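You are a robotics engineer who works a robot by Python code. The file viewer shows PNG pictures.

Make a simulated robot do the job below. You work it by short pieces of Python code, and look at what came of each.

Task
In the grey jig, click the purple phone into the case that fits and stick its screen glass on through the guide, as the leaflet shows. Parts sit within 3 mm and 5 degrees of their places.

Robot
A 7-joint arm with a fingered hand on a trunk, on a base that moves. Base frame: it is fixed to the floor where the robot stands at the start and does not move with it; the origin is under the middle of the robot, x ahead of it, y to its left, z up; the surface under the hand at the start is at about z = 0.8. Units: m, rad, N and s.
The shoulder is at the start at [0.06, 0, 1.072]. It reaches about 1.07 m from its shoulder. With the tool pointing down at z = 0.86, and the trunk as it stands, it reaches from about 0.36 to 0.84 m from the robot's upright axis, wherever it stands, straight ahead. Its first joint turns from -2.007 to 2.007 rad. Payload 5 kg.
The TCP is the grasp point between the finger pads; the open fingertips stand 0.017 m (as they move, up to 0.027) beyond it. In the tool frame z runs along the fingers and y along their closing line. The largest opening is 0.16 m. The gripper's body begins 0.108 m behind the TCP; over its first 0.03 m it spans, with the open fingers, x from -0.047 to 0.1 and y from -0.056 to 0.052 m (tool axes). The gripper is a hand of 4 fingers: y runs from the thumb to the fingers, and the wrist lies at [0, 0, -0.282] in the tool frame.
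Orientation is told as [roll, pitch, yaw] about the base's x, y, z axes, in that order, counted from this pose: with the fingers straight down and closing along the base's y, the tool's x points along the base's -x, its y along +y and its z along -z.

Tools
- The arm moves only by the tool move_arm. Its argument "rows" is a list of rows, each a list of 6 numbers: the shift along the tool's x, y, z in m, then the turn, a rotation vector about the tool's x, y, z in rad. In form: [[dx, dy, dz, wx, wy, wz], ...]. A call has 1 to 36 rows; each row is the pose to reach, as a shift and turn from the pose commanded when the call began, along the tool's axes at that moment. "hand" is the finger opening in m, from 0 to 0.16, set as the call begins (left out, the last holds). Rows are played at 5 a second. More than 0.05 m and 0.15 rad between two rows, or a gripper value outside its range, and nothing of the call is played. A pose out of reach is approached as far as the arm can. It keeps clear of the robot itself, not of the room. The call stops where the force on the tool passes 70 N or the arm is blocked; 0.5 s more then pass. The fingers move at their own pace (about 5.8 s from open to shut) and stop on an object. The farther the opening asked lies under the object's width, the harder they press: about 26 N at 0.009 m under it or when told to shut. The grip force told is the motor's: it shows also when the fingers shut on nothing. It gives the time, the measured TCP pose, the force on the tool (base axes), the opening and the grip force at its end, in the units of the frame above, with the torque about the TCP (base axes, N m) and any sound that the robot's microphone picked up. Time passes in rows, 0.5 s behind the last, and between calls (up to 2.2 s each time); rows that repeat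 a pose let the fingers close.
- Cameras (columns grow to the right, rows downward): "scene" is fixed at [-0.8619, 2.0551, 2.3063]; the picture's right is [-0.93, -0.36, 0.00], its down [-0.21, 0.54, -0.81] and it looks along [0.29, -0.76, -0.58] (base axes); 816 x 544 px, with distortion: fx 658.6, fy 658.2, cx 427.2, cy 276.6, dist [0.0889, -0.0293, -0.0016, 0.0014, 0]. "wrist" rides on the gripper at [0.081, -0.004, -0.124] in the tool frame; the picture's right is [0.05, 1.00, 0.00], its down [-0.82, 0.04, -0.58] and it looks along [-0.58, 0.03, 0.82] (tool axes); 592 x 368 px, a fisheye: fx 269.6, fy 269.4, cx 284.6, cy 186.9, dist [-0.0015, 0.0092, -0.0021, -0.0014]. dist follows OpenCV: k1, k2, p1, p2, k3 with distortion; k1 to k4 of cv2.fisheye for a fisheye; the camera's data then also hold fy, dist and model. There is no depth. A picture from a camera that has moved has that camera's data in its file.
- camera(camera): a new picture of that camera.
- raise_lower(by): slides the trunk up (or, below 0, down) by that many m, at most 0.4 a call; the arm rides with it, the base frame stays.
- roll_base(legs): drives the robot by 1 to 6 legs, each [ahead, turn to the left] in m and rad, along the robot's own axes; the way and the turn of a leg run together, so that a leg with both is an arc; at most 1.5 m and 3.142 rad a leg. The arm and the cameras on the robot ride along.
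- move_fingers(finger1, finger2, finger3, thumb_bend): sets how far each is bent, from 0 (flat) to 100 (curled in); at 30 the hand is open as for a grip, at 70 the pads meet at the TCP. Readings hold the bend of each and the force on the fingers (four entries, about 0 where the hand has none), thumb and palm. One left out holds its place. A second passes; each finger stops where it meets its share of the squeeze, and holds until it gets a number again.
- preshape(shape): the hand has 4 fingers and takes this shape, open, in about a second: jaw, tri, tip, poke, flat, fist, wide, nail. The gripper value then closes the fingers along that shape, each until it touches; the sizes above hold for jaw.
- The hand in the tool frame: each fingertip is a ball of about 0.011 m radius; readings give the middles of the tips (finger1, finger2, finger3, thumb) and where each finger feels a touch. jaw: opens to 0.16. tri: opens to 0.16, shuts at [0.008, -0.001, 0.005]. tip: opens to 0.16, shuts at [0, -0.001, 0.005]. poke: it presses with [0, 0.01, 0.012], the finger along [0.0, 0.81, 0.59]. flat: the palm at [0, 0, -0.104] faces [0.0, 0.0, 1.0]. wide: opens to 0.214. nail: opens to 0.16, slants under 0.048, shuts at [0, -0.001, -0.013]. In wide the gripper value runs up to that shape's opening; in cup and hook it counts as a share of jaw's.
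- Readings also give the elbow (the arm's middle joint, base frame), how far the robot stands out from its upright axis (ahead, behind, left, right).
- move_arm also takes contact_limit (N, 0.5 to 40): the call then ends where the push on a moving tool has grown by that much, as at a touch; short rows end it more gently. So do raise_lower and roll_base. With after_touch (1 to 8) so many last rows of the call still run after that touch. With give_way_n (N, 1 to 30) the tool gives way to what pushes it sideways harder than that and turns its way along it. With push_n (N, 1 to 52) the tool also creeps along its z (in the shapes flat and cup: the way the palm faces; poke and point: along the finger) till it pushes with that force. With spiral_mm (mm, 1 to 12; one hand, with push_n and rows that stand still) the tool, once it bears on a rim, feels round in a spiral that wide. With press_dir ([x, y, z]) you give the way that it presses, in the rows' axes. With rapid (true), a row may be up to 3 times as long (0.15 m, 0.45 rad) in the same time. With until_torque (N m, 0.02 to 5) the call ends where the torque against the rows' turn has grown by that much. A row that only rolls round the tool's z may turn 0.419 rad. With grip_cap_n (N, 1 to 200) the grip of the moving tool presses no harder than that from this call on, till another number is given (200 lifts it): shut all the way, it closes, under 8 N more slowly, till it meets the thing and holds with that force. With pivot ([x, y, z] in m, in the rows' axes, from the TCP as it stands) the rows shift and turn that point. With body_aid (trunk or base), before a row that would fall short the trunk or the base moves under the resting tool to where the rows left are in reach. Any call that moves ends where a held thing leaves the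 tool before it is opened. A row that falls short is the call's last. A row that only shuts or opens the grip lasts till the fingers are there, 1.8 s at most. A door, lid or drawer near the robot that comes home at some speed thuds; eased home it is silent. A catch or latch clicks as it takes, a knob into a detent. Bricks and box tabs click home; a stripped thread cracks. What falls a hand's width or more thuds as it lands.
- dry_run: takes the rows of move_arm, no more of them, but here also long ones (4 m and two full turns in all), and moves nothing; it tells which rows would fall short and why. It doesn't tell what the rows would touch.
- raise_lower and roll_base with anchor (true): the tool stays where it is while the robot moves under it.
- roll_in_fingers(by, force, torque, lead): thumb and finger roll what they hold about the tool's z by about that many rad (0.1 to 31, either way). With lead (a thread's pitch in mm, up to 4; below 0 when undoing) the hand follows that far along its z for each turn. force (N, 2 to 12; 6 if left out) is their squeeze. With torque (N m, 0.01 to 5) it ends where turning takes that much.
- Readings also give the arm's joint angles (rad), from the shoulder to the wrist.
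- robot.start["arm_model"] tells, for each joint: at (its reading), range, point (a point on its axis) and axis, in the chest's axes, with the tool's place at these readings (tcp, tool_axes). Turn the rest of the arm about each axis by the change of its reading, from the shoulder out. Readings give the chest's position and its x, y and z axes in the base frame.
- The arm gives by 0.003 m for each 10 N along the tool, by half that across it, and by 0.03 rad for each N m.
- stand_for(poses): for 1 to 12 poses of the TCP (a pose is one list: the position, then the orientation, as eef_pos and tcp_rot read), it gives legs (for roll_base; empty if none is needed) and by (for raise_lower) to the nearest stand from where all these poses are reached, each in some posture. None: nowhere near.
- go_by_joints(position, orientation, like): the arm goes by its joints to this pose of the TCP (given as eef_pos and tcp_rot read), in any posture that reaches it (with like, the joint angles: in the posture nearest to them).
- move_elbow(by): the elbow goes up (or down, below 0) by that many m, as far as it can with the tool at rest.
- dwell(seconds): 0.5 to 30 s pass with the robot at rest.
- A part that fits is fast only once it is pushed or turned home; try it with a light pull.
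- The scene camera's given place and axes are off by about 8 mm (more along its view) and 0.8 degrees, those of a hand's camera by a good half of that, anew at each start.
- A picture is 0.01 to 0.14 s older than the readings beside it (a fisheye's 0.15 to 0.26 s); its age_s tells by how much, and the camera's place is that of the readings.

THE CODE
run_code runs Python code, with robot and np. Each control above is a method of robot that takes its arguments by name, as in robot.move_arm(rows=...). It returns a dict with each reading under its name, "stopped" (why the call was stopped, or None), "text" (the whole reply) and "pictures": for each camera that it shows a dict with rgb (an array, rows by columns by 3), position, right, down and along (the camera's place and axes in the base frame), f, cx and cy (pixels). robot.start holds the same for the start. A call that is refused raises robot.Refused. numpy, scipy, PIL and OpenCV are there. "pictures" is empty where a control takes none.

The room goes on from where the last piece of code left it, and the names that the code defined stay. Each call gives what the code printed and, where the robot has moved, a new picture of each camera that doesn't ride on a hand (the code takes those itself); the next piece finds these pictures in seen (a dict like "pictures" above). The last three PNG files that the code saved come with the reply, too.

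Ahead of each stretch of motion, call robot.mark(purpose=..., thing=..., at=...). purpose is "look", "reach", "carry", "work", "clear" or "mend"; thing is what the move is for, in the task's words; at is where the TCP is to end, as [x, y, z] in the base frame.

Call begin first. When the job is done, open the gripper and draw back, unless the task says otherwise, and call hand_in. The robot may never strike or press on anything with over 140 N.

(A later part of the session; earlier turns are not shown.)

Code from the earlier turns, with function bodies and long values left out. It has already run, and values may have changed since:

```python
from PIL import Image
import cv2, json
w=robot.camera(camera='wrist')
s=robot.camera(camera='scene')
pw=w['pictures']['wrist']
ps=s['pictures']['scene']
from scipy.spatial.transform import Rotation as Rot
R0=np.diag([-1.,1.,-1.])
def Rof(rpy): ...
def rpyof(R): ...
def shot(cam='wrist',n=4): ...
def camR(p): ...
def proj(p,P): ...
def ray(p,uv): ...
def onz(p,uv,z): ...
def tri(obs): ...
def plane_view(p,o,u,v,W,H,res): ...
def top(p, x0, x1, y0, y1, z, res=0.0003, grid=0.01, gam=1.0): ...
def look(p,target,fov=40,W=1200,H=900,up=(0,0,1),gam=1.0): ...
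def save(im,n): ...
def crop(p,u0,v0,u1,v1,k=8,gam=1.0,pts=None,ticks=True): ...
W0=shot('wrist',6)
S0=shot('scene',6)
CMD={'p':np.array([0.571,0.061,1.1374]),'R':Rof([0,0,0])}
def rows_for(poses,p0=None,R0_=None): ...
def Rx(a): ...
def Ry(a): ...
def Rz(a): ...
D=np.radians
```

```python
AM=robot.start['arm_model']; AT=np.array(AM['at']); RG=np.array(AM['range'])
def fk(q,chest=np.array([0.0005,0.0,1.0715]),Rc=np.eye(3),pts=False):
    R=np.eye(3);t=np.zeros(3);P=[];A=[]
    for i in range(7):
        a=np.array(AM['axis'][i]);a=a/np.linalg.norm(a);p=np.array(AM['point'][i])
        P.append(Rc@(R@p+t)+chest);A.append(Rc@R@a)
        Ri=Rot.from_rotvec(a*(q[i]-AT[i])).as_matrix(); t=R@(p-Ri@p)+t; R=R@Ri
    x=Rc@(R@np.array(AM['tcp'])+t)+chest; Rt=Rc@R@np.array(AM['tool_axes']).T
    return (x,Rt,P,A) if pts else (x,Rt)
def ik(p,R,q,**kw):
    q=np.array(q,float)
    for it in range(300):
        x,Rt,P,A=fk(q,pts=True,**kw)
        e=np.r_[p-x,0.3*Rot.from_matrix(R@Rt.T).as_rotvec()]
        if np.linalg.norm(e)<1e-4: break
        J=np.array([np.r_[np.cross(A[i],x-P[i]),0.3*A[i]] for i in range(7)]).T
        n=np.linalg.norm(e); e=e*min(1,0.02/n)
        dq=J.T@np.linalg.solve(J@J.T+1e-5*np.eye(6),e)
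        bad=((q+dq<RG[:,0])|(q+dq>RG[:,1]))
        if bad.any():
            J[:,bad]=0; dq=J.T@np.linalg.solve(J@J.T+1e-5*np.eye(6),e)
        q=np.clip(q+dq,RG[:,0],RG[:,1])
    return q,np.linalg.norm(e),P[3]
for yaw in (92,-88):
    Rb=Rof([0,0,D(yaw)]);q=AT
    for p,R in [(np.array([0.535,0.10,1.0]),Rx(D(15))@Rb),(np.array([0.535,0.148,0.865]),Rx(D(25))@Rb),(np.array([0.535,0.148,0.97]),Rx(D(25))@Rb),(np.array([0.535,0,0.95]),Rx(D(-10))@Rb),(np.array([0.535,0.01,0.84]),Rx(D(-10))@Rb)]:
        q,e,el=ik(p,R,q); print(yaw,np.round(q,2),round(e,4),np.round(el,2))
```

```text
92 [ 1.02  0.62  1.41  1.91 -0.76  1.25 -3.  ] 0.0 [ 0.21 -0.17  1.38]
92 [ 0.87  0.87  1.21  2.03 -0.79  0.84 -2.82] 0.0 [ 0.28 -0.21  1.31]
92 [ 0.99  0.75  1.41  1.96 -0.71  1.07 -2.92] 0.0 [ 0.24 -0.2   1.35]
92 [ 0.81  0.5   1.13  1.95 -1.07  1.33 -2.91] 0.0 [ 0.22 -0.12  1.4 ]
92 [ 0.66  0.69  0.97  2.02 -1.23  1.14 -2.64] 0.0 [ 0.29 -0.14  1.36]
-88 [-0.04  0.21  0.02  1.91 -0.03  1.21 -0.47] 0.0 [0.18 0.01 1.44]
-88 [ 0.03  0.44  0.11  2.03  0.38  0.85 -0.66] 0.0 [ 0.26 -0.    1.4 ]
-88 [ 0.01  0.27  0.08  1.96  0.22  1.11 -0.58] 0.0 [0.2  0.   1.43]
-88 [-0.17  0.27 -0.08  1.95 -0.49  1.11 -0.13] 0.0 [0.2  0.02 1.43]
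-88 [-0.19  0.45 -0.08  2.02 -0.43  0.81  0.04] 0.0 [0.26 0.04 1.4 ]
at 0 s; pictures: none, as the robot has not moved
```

```python
def in_tool(p,tcp,R):
    q=dict(p); q['position']=R.T@(p['position']-tcp)
    for k in('right','down','along'): q[k]=R.T@p[k]
    return q
Wt=in_tool(W0,np.array(robot.start['eef_pos']),Rof(robot.start['tcp_rot']))
print({k:Wt[k] for k in('position','right','down','along')})
def onx(p,uv,x):
    d=ray(p,uv); return p['position']+d*(x-p['position'][0])/d[0]
def ony(p,uv,y):
    d=ray(p,uv); return p['position']+d*(y-p['position'][1])/d[1]
for n,uv,x in[('pip',(1465,512),.043),('dip',(1388,393),.042),('tip1',(1315,380),.0296),('tpip',(342,632),.014),('tdip',(365,492),.013),('ttip',(408,480),0)]:
    print(n,np.round(onx(Wt,(uv[0]/3-.33,uv[1]/3-.33),x),4))
def ball(c,r,cam,n=40):
    a=np.array(c)-cam['position'];d=np.linalg.norm(a);a/=d;u=np.cross(a,[0.3,0.2,1]);u/=np.linalg.norm(u);v=np.cross(a,u)
    rr=r*d/np.sqrt(d*d-r*r)
    return [np.array(c)+rr*(u*np.cos(t)+v*np.sin(t)) for t in np.linspace(0,6.283,n)]
pts=sum([ball(c,0.011,Wt) for c in robot.start['fingertips']],[])
save(crop(Wt,70,120,200,270,k=7,gam=0.7,pts=pts),'a.png')
save(crop(Wt,380,100,530,250,k=7,gam=0.7,pts=pts),'b.png')
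for z in(0.87,0.88):
    print([np.round(onz(W0,uv,z),4) for uv in[(350.5,4.5),(343,103.5),(322.5,4),(318.5,100.5),(299.5,1),(297.5,102)]])
```

```text
{'position': array([ 0.0813182 , -0.0024624 , -0.12291874]), 'right': array([0.05249567, 0.998697  , 0.0018525 ]), 'down': array([-0.81453566,  0.04393031, -0.57851482]), 'along': array([-0.57775946,  0.02885394,  0.81572265])}
pip [ 0.043   0.0768 -0.0521]
dip [ 0.042   0.0925 -0.0094]
tip1 [0.0296 0.1012 0.0268]
tpip [ 0.014  -0.0701 -0.0501]
tdip [ 0.013  -0.088  -0.0113]
ttip [ 0.     -0.0957  0.0152]
[array([0.4569, 0.1452, 0.87  ]), array([0.6065, 0.1514, 0.87  ]), array([0.4613, 0.1067, 0.87  ]), array([0.6051, 0.1135, 0.87  ]), array([0.4599, 0.0755, 0.87  ]), array([0.6097, 0.0823, 0.87  ])]
[array([0.4577, 0.143 , 0.88  ]), array([0.6035, 0.149 , 0.88  ]), array([0.4621, 0.1054, 0.88  ]), array([0.6021, 0.1121, 0.88  ]), array([0.4607, 0.075 , 0.88  ]), array([0.6066, 0.0817, 0.88  ])]
at 0 s; pictures: a.png, b.png
```

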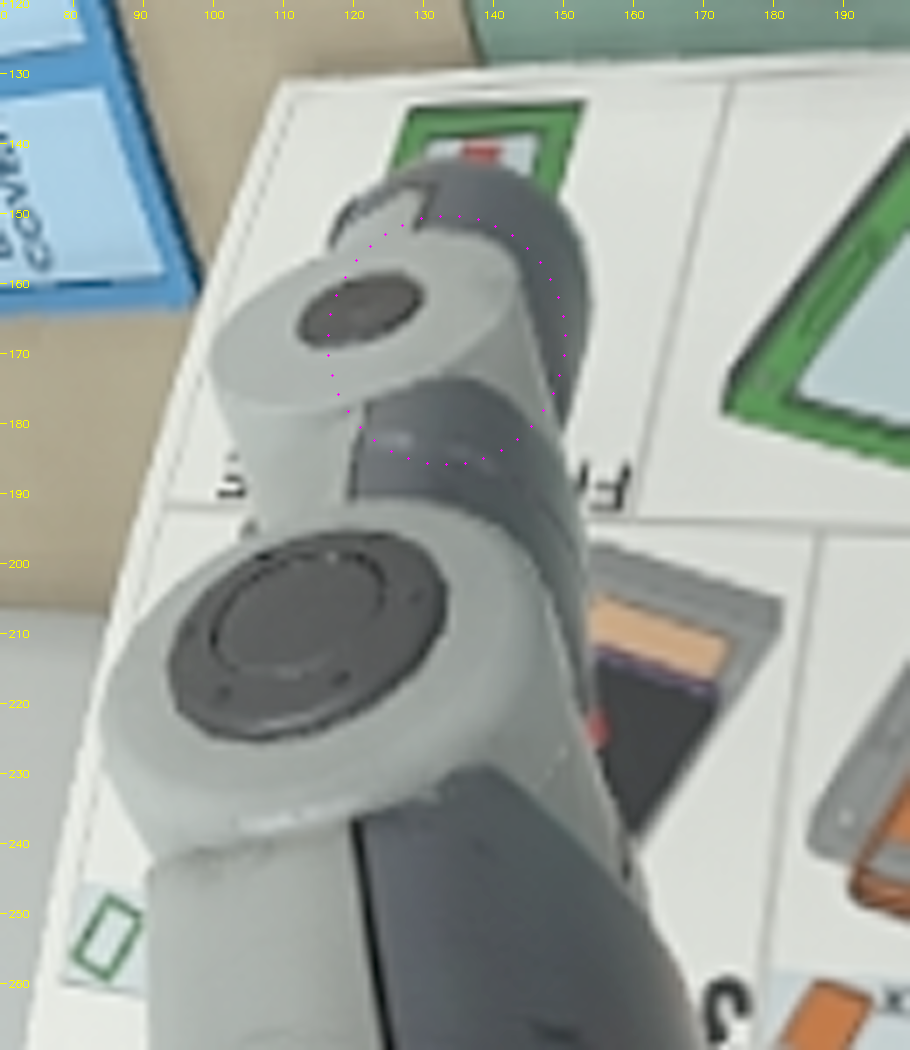

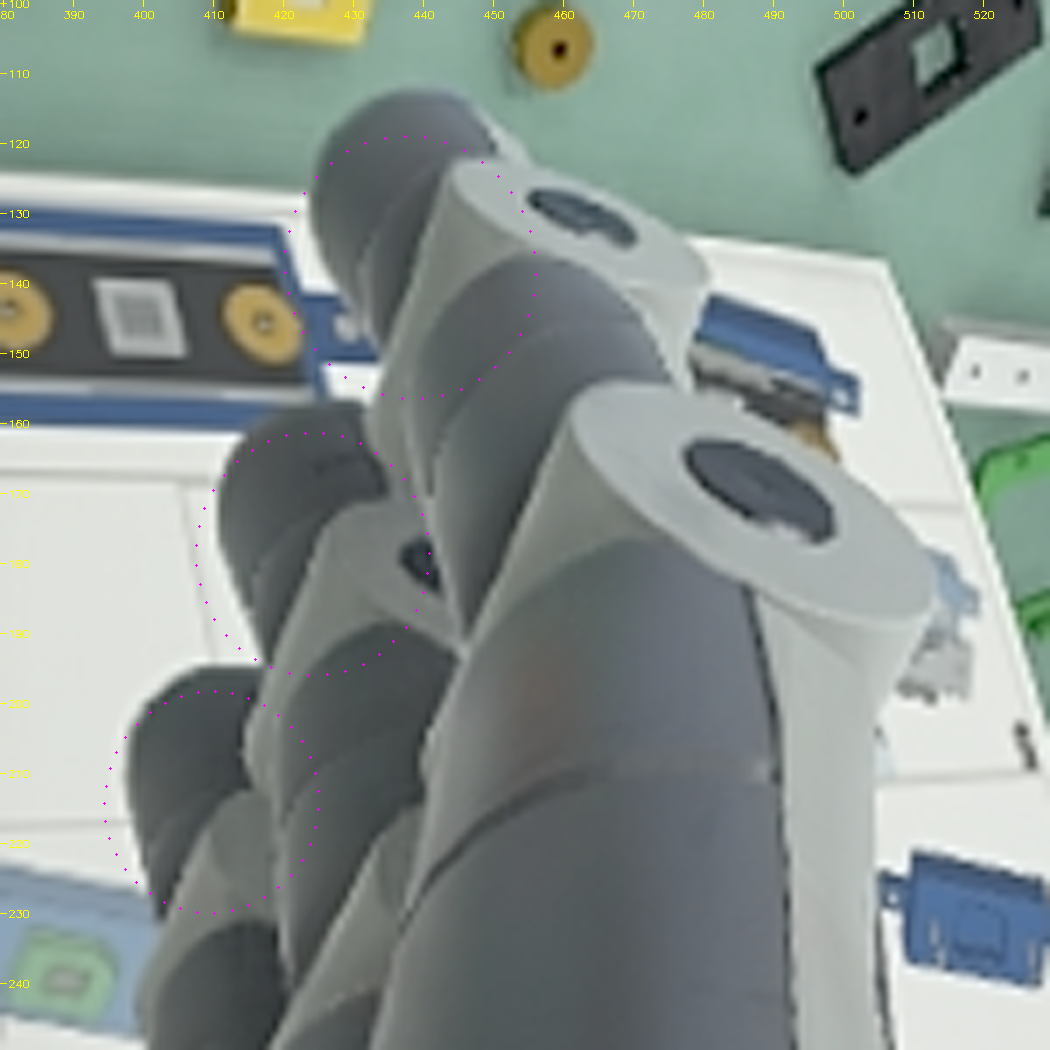

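```python
from scipy.interpolate import PchipInterpolator
def show(r,full=False):
    ks=['stopped','time_s','eef_pos','tcp_rot','contact_force','moment','finger_gap','grasp_force','finger forces','fingertips','joint angles']
    if full: print(r['text'])
    else:
        print({k:r.get(k) for k in ks}); 
        ex={k:v for k,v in r.items() if k not in robot.start and k not in('pictures','text')}
        if ex: print(ex)
def path(wps,v=0.15,w=0.5,ease=True,nmin=2):
    P=[CMD['p']]+[np.array(p,float) for p,R in wps]; Rs=[CMD['R']]+[R for p,R in wps]
    rv=[Rot.from_matrix(Rs[0].T@R).as_rotvec() for R in Rs]
    T=np.cumsum([0]+[max(np.linalg.norm(P[i+1]-P[i])/v,Rot.from_matrix(Rs[i].T@Rs[i+1]).magnitude()/w,1e-3) for i in range(len(P)-1)])
    f=PchipInterpolator(T,np.c_[np.array(P),np.array(rv)])
    ta=min(0.6,T[-1]) if ease else 1e-6; tot=T[-1]+ta; n=max(nmin,int(np.ceil(tot*5)))
    out=[]
    for t in np.arange(1,n+1)/n*tot:
        s=t*t/2/ta if t<ta else (T[-1]-(tot-t)**2/2/ta if t>tot-ta else t-ta/2)
        x=f(min(s,T[-1])); out.append((x[:3],Rs[0]@Rot.from_rotvec(x[3:]).as_matrix()))
    return out
LOG=[]
def play(poses,quiet=False,**kw):
    global LAST
    r=robot.move_arm(rows=rows_for(poses),**kw); LAST=r
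    if r['stopped'] or 'push_n' in kw or 'give_way_n' in kw:
        CMD['p']=np.array(r['eef_pos']); CMD['R']=min(poses,key=lambda q:np.linalg.norm(q[0]-CMD['p']))[1]
    else: CMD['p'],CMD['R']=poses[-1]
    LOG.append((dict(CMD),{k:v for k,v in r.items() if k!='pictures'}))
    if not quiet:
        show(r); print('cmd',np.round(CMD['p'],4),np.round(rpyof(CMD['R']),3))
    return r
def go(wps,v=0.15,w=0.5,hold=0,ease=True,**kw):
    ps=path(wps,v,w,ease); ps=ps+[ps[-1]]*hold
    return play(ps,**kw)
VIEWS={}
def view(name,n=5):
    p=shot('wrist',n); p['cmd']=dict(CMD); p['rd']={k:v for k,v in LAST.items() if k!='pictures'}; VIEWS[name]=p; return p
W0['cmd']=dict(CMD); W0['rd']={k:v for k,v in robot.start.items() if k!='pictures'}; VIEWS['W0']=W0
def full(p,gam=0.8): return crop(p,0,0,592,368,k=3,gam=gam)
robot.mark(purpose='reach',thing='orange case',at=[0.532,0.147,0.866])
r=robot.preshape(shape='tip'); show(r,True)
r=go([([0.55,0.075,1.06],Rx(D(5))@Rof([0,0,D(-35)]))])
W1=view('W1'); save(full(W1),'a.png')
save(look(W1,[0.76,-0.10,0.93],fov=85,W=1500,H=1100),'b.png')
```

```text
time_s: 0.9
eef_pos: [0.571, 0.06, 1.1374]
tcp_rot: [0.0, 0.001, -0.002]
contact_force: [1.2, -0.9, 0.5]
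moment: [0.01, -0.01, -0.02]
finger_gap: 0.1599
grasp_force: 0.1
shape: tip
bend: [3.0, 30.0, 3.0, 25.0]
finger forces: [0.0, 0.1, 0.0, 0.0, 0.1, 0.2]
fingertips: [[0.0298, 0.122, -0.012], [0.0005, 0.0901, 0.0069], [-0.0298, 0.1219, -0.0122], [0.0002, -0.0923, 0.0042]]
joint angles: [0.021, 0.213, 0.168, 1.517, -0.552, 1.696, -1.939]
elbow: [0.1787, 0.0077, 1.4423]
trunk travel left (down, up): [-0.681, 0.309]
robot x, y, heading: [-0.0022, -0.0004, -0.003]
stands out: [0.63, 0.302, 0.345, 0.345]
chest position: [0.0005, 0.0008, 1.0715]
chest axes: [[1.0, 0.0, -0.0001], [0.0, 1.0, -0.0001], [0.0001, 0.0001, 1.0]]
{'stopped': None, 'time_s': 3.4, 'eef_pos': [0.5491, 0.0741, 1.0608], 'tcp_rot': [0.068, 0.048, -0.609], 'contact_force': [0.2, 0.1, -0.1], 'moment': [0.03, 0.02, 0.02], 'finger_gap': 0.1599, 'grasp_force': 0.0, 'finger forces': [0.0, 0.1, 0.0, 0.0, 0.1, 0.0], 'fingertips': [[0.03, 0.1196, -0.01], [-0.0004, 0.0899, 0.0062], [-0.0295, 0.1186, -0.0104], [0.0002, -0.0923, 0.0042]], 'joint angles': [-0.005, 0.19, 0.115, 1.747, -0.34, 1.417, -1.271]}
{"joints allow a turn about the tool's z of": [4.363, -1.745]}
cmd [0.55  0.075 1.06 ] [ 0.072  0.05  -0.609]
at 3 s; pictures: scene, a.png, b.png
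```

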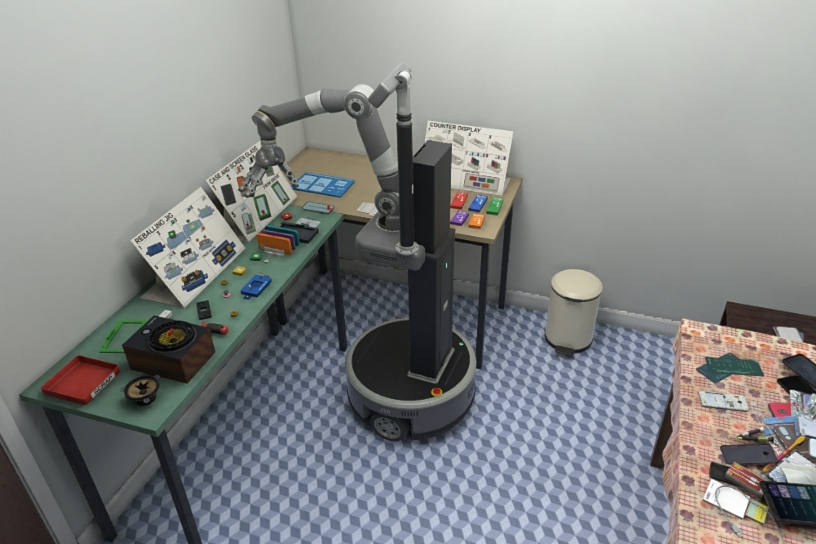

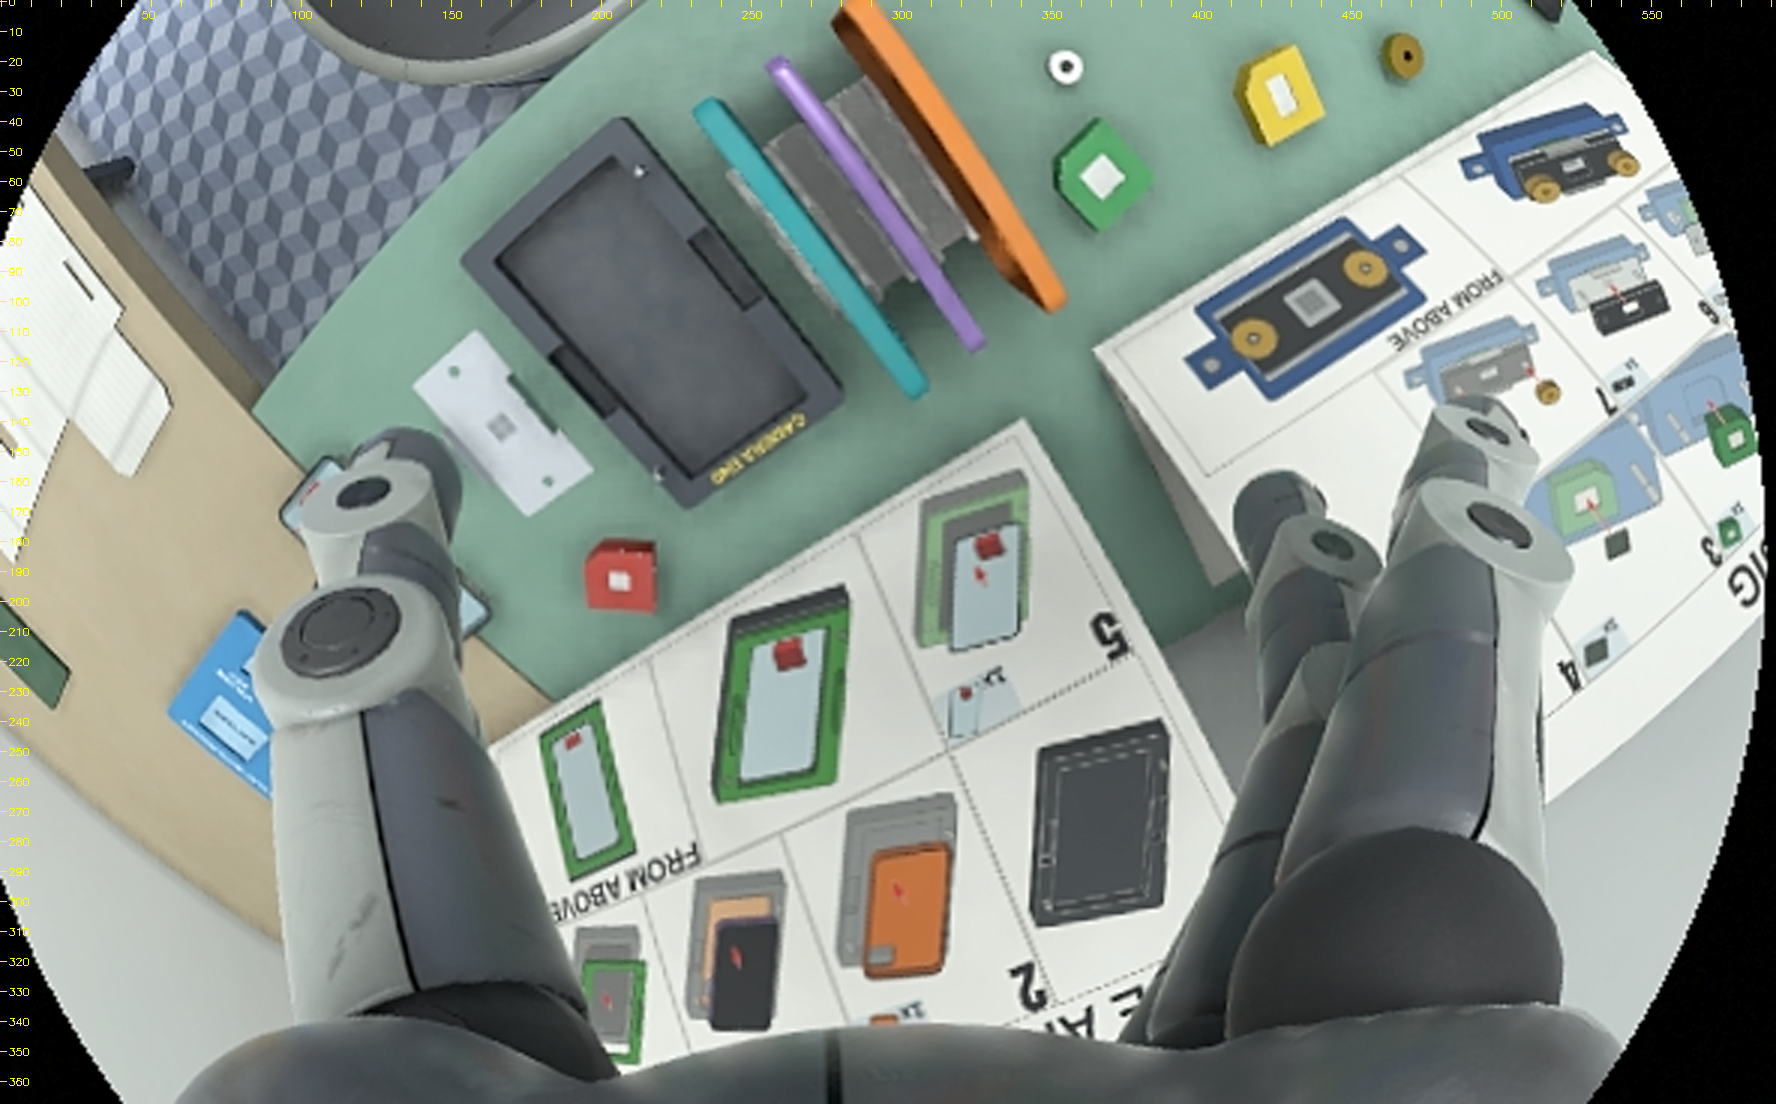

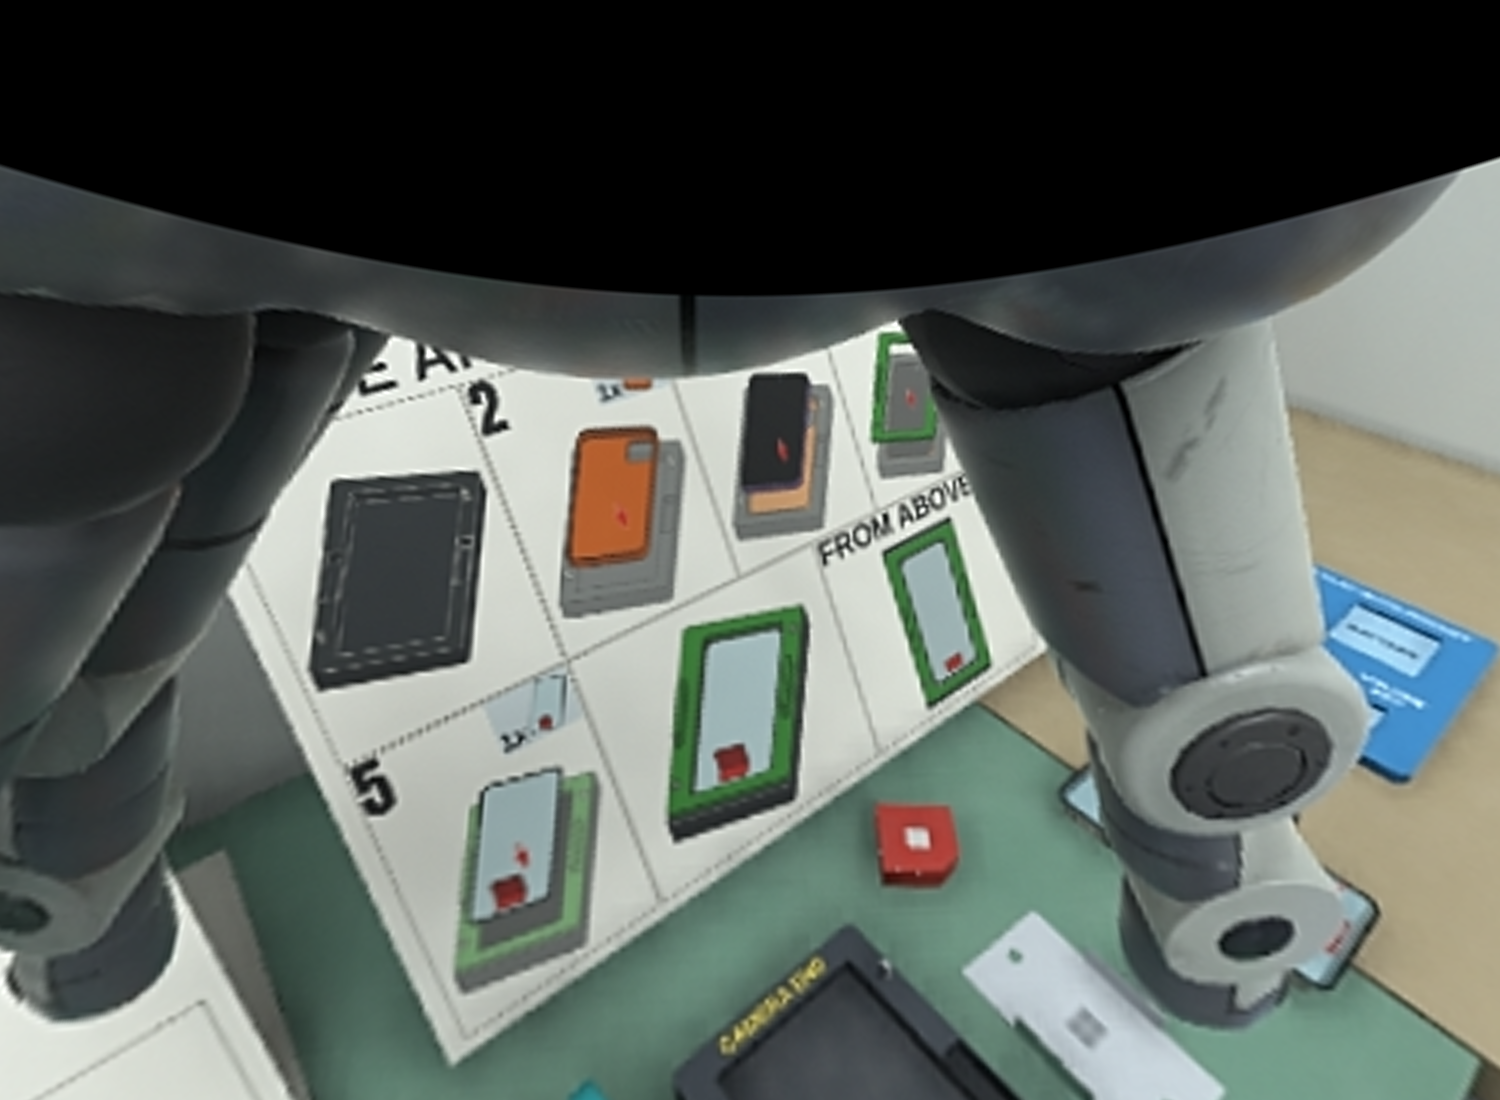

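```python
RB=Rof([0,0,D(-87.5)])
r=go([([0.533,0.135,0.965],Rx(D(12))@RB)])
W2=view('W2'); save(full(W2),'a.png')
S2=shot('scene',3); save(crop(S2,195,120,310,250,k=10),'b.png')
```

```text
{'stopped': None, 'time_s': 6.4, 'eef_pos': [0.5335, 0.1366, 0.964], 'tcp_rot': [0.009, 0.21, -1.524], 'contact_force': [-0.4, -1.3, 0.6], 'moment': [0.01, 0.01, -0.01], 'finger_gap': 0.1599, 'grasp_force': 0.1, 'finger forces': [0.0, 0.0, 0.0, 0.1, 0.0, 0.1], 'fingertips': [[0.0306, 0.1234, -0.0151], [-0.0004, 0.0899, 0.0062], [-0.0295, 0.1186, -0.0104], [0.0002, -0.0923, 0.0042]], 'joint angles': [-0.113, 0.257, 0.056, 1.934, -0.052, 1.089, -0.314]}
{"joints allow a turn about the tool's z of": [3.491, -3.316]}
cmd [0.533 0.135 0.965] [ 0.009  0.209 -1.526]
at 6 s; pictures: scene, a.png, b.png
```

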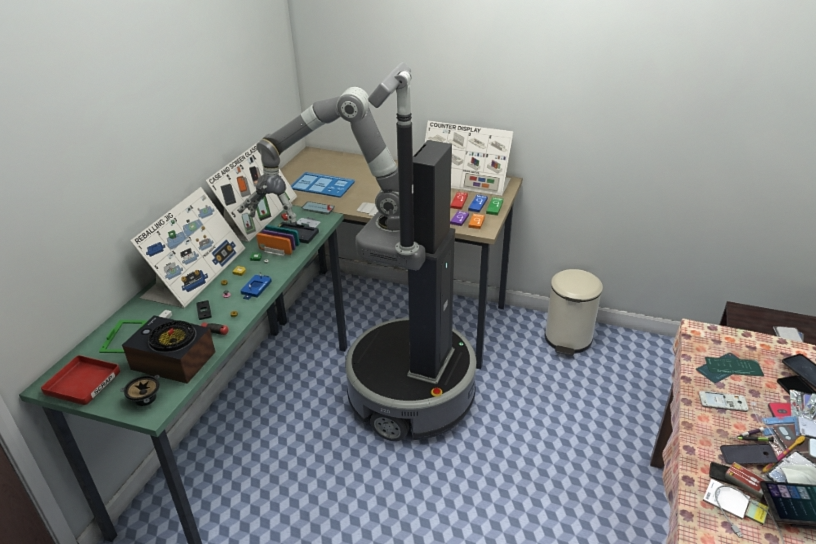

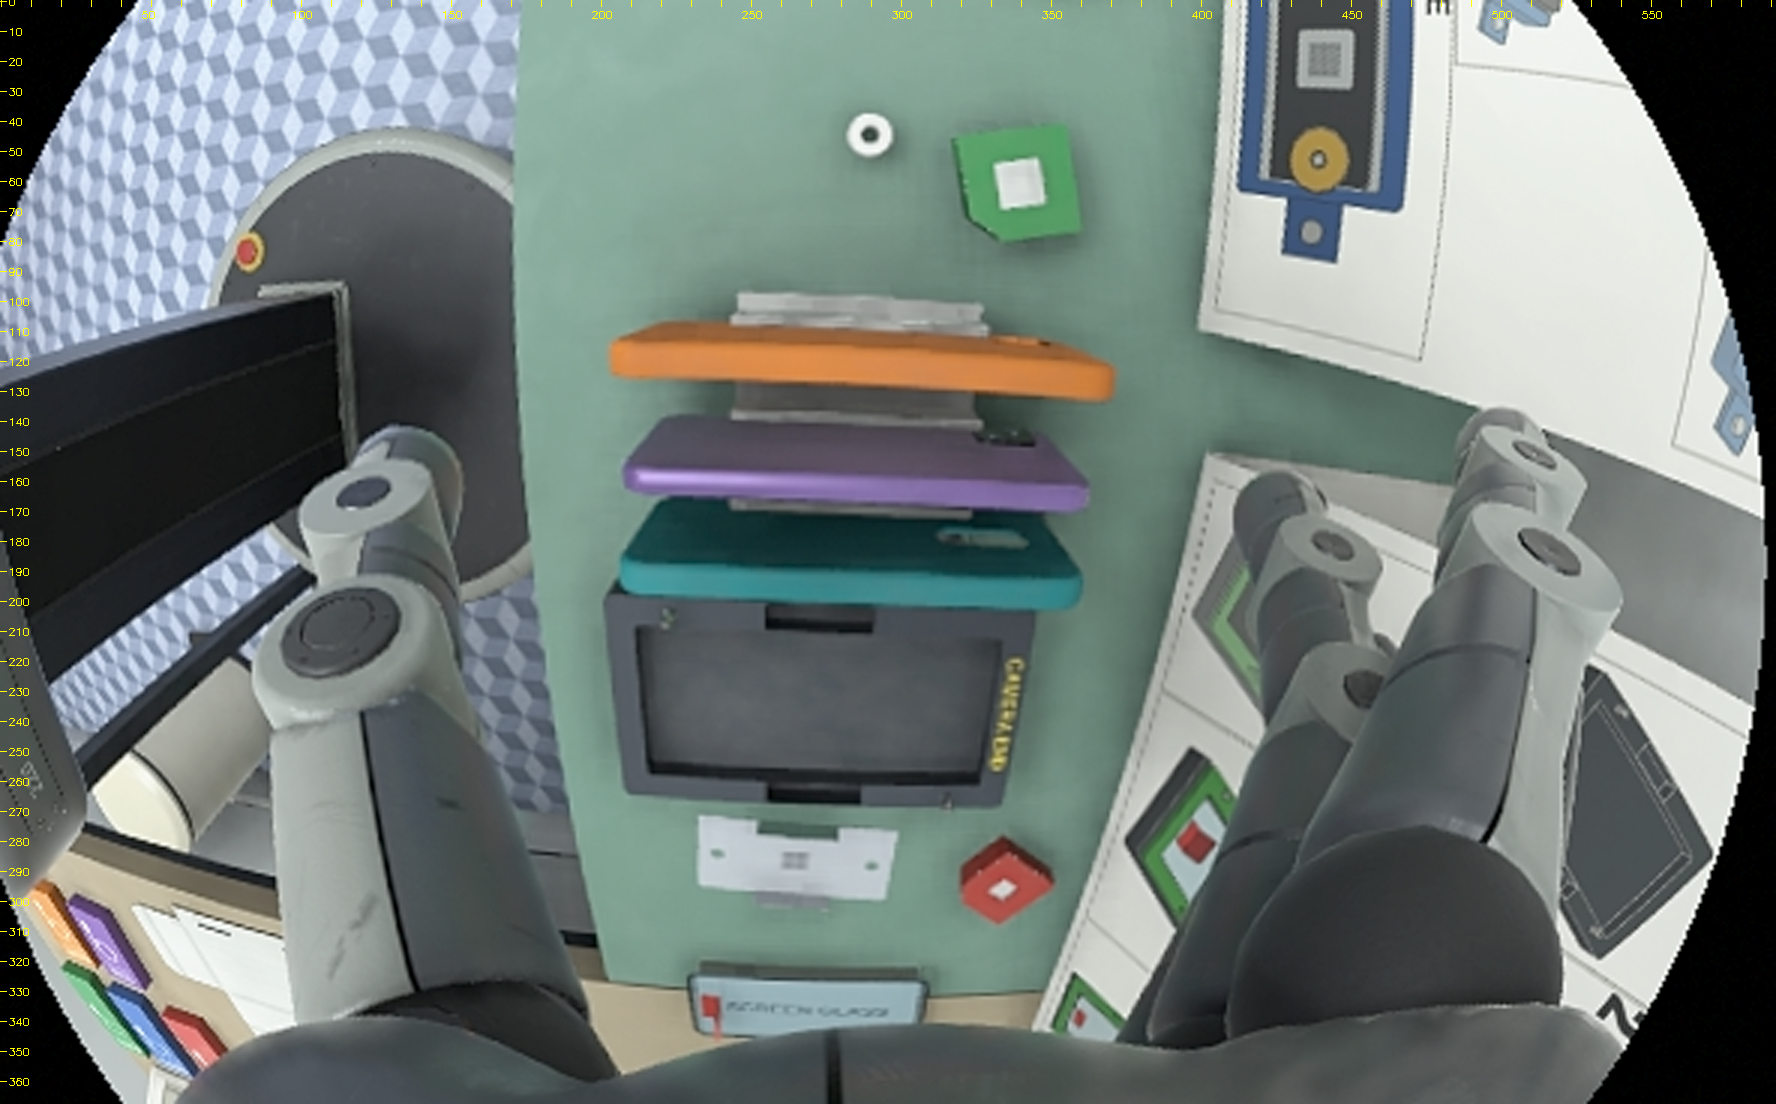

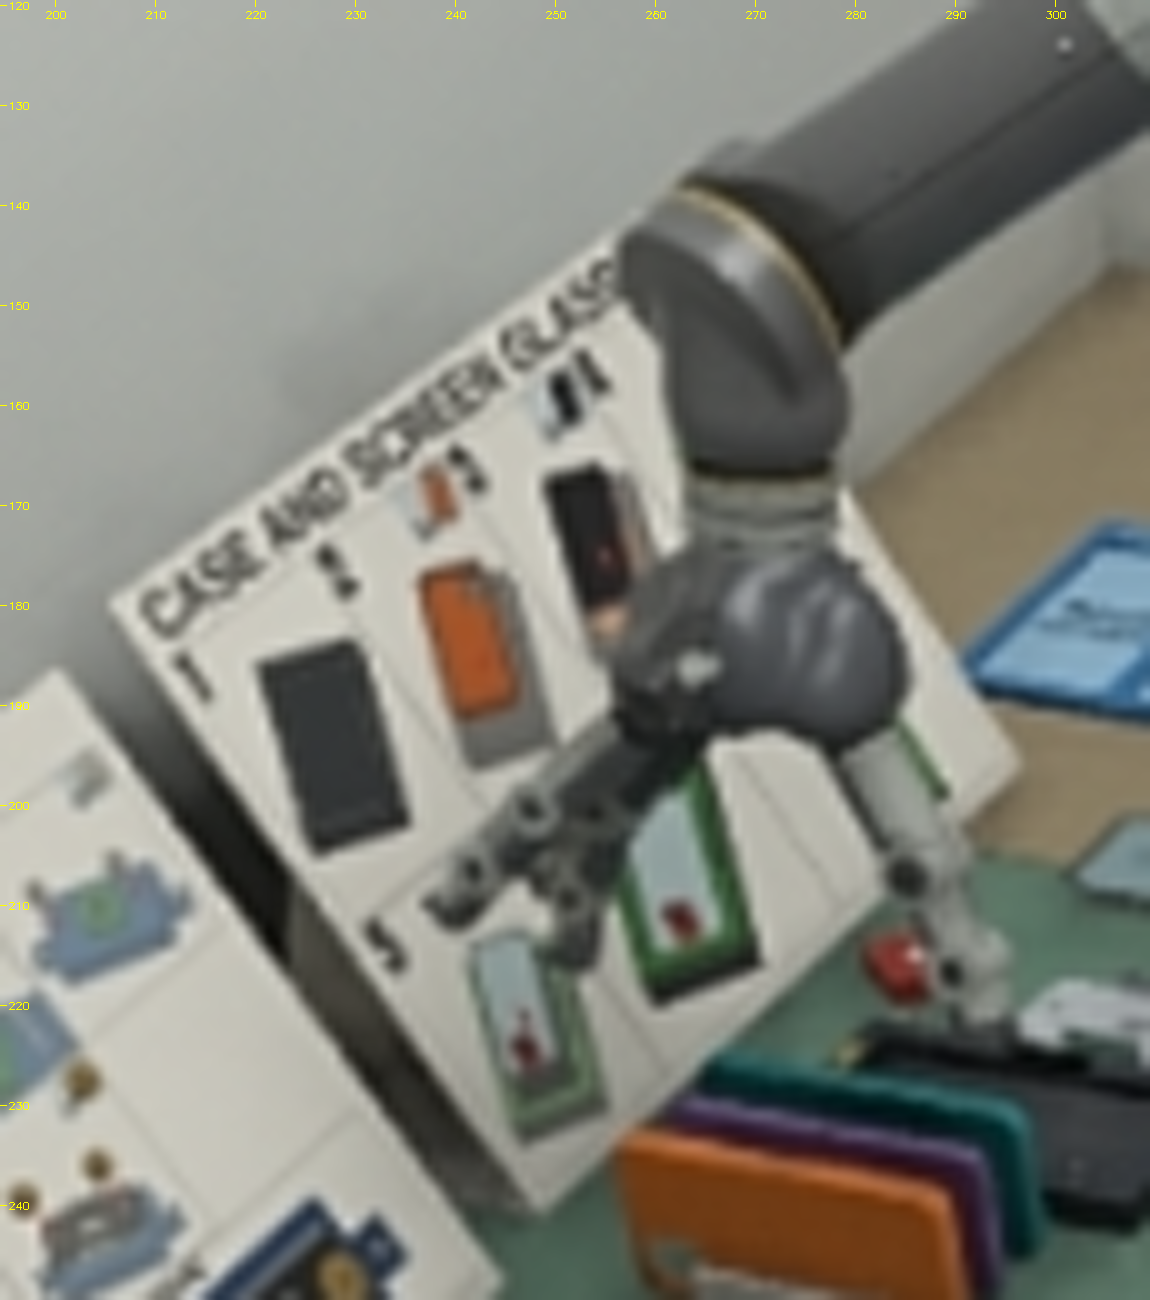

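```python
from scipy.optimize import least_squares
def orth(M):
    u,s,vt=np.linalg.svd(M); return u@vt
# nominal hand-eye
for n,p in VIEWS.items():
    q=in_tool(p,np.array(p['rd']['eef_pos']),Rof(p['rd']['tcp_rot'])); q2=in_tool(p,p['cmd']['p'],p['cmd']['R'])
    x,Rt=fk(p['rd']['joint angles'],np.array(p['rd']['chest position']))
    print(n,np.round(q['position'],4),np.round(q['along'],4),np.round(q['right'],4),'| cmd',np.round(q2['position'],4),np.round(q2['along'],4),np.round(q2['right'],4),'| fk',np.round(x-p['cmd']['p'],4),np.round(Rot.from_matrix(Rt@p['cmd']['R'].T).as_rotvec(),4), p['rd']['chest position'])
print(r.keys(), r['pictures'].keys())
for n,p in VIEWS.items(): save(top(p,0.42,0.68,-0.18,0.26,0.812,res=0.0003,gam=0.7),n+'.png')
```

```text
W0 [ 0.0813 -0.0025 -0.1229] [-0.5778  0.0289  0.8157] [0.0525 0.9987 0.0019] | cmd [ 0.0812 -0.0033 -0.123 ] [-0.577   0.0277  0.8163] [0.0505 0.9988 0.0018] | fk [0.0001 0.0008 0.0002] [-0.0001 -0.001   0.0012] [0.0005, 0.0008, 1.0715]
W1 [ 0.0809 -0.0033 -0.1213] [-0.5772  0.0285  0.8162] [0.0516 0.9987 0.0017] | cmd [ 0.0814 -0.0041 -0.122 ] [-0.5788  0.0257  0.8151] [0.0518 0.9987 0.0053] | fk [ 0.0004  0.0011 -0.0001] [-0.0046  0.0003  0.0006] [0.0005, 0.0007, 1.0715]
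W2 [ 0.0825 -0.0041 -0.1231] [-0.5776  0.03    0.8158] [ 5.120e-02  9.987e-01 -5.000e-04] | cmd [ 0.0837 -0.0037 -0.1218] [-0.5769  0.0307  0.8163] [5.340e-02 9.986e-01 1.000e-04] | fk [ 0.0006  0.0022 -0.001 ] [0.0011 0.0005 0.0001] [0.0006, 0.0009, 1.0715]
dict_keys(['stopped', 'text', 'time_s', 'eef_pos', 'tcp_rot', 'contact_force', 'moment', 'finger_gap', 'grasp_force', 'shape', 'bend', 'finger forces', 'fingertips', 'joint angles', 'elbow', "joints allow a turn about the tool's z of", 'trunk travel left (down, up)', 'robot x, y, heading', 'stands out', 'chest position', 'chest axes', 'pictures']) dict_keys([])
at 6 s; pictures: W0.png, W1.png, W2.png
```

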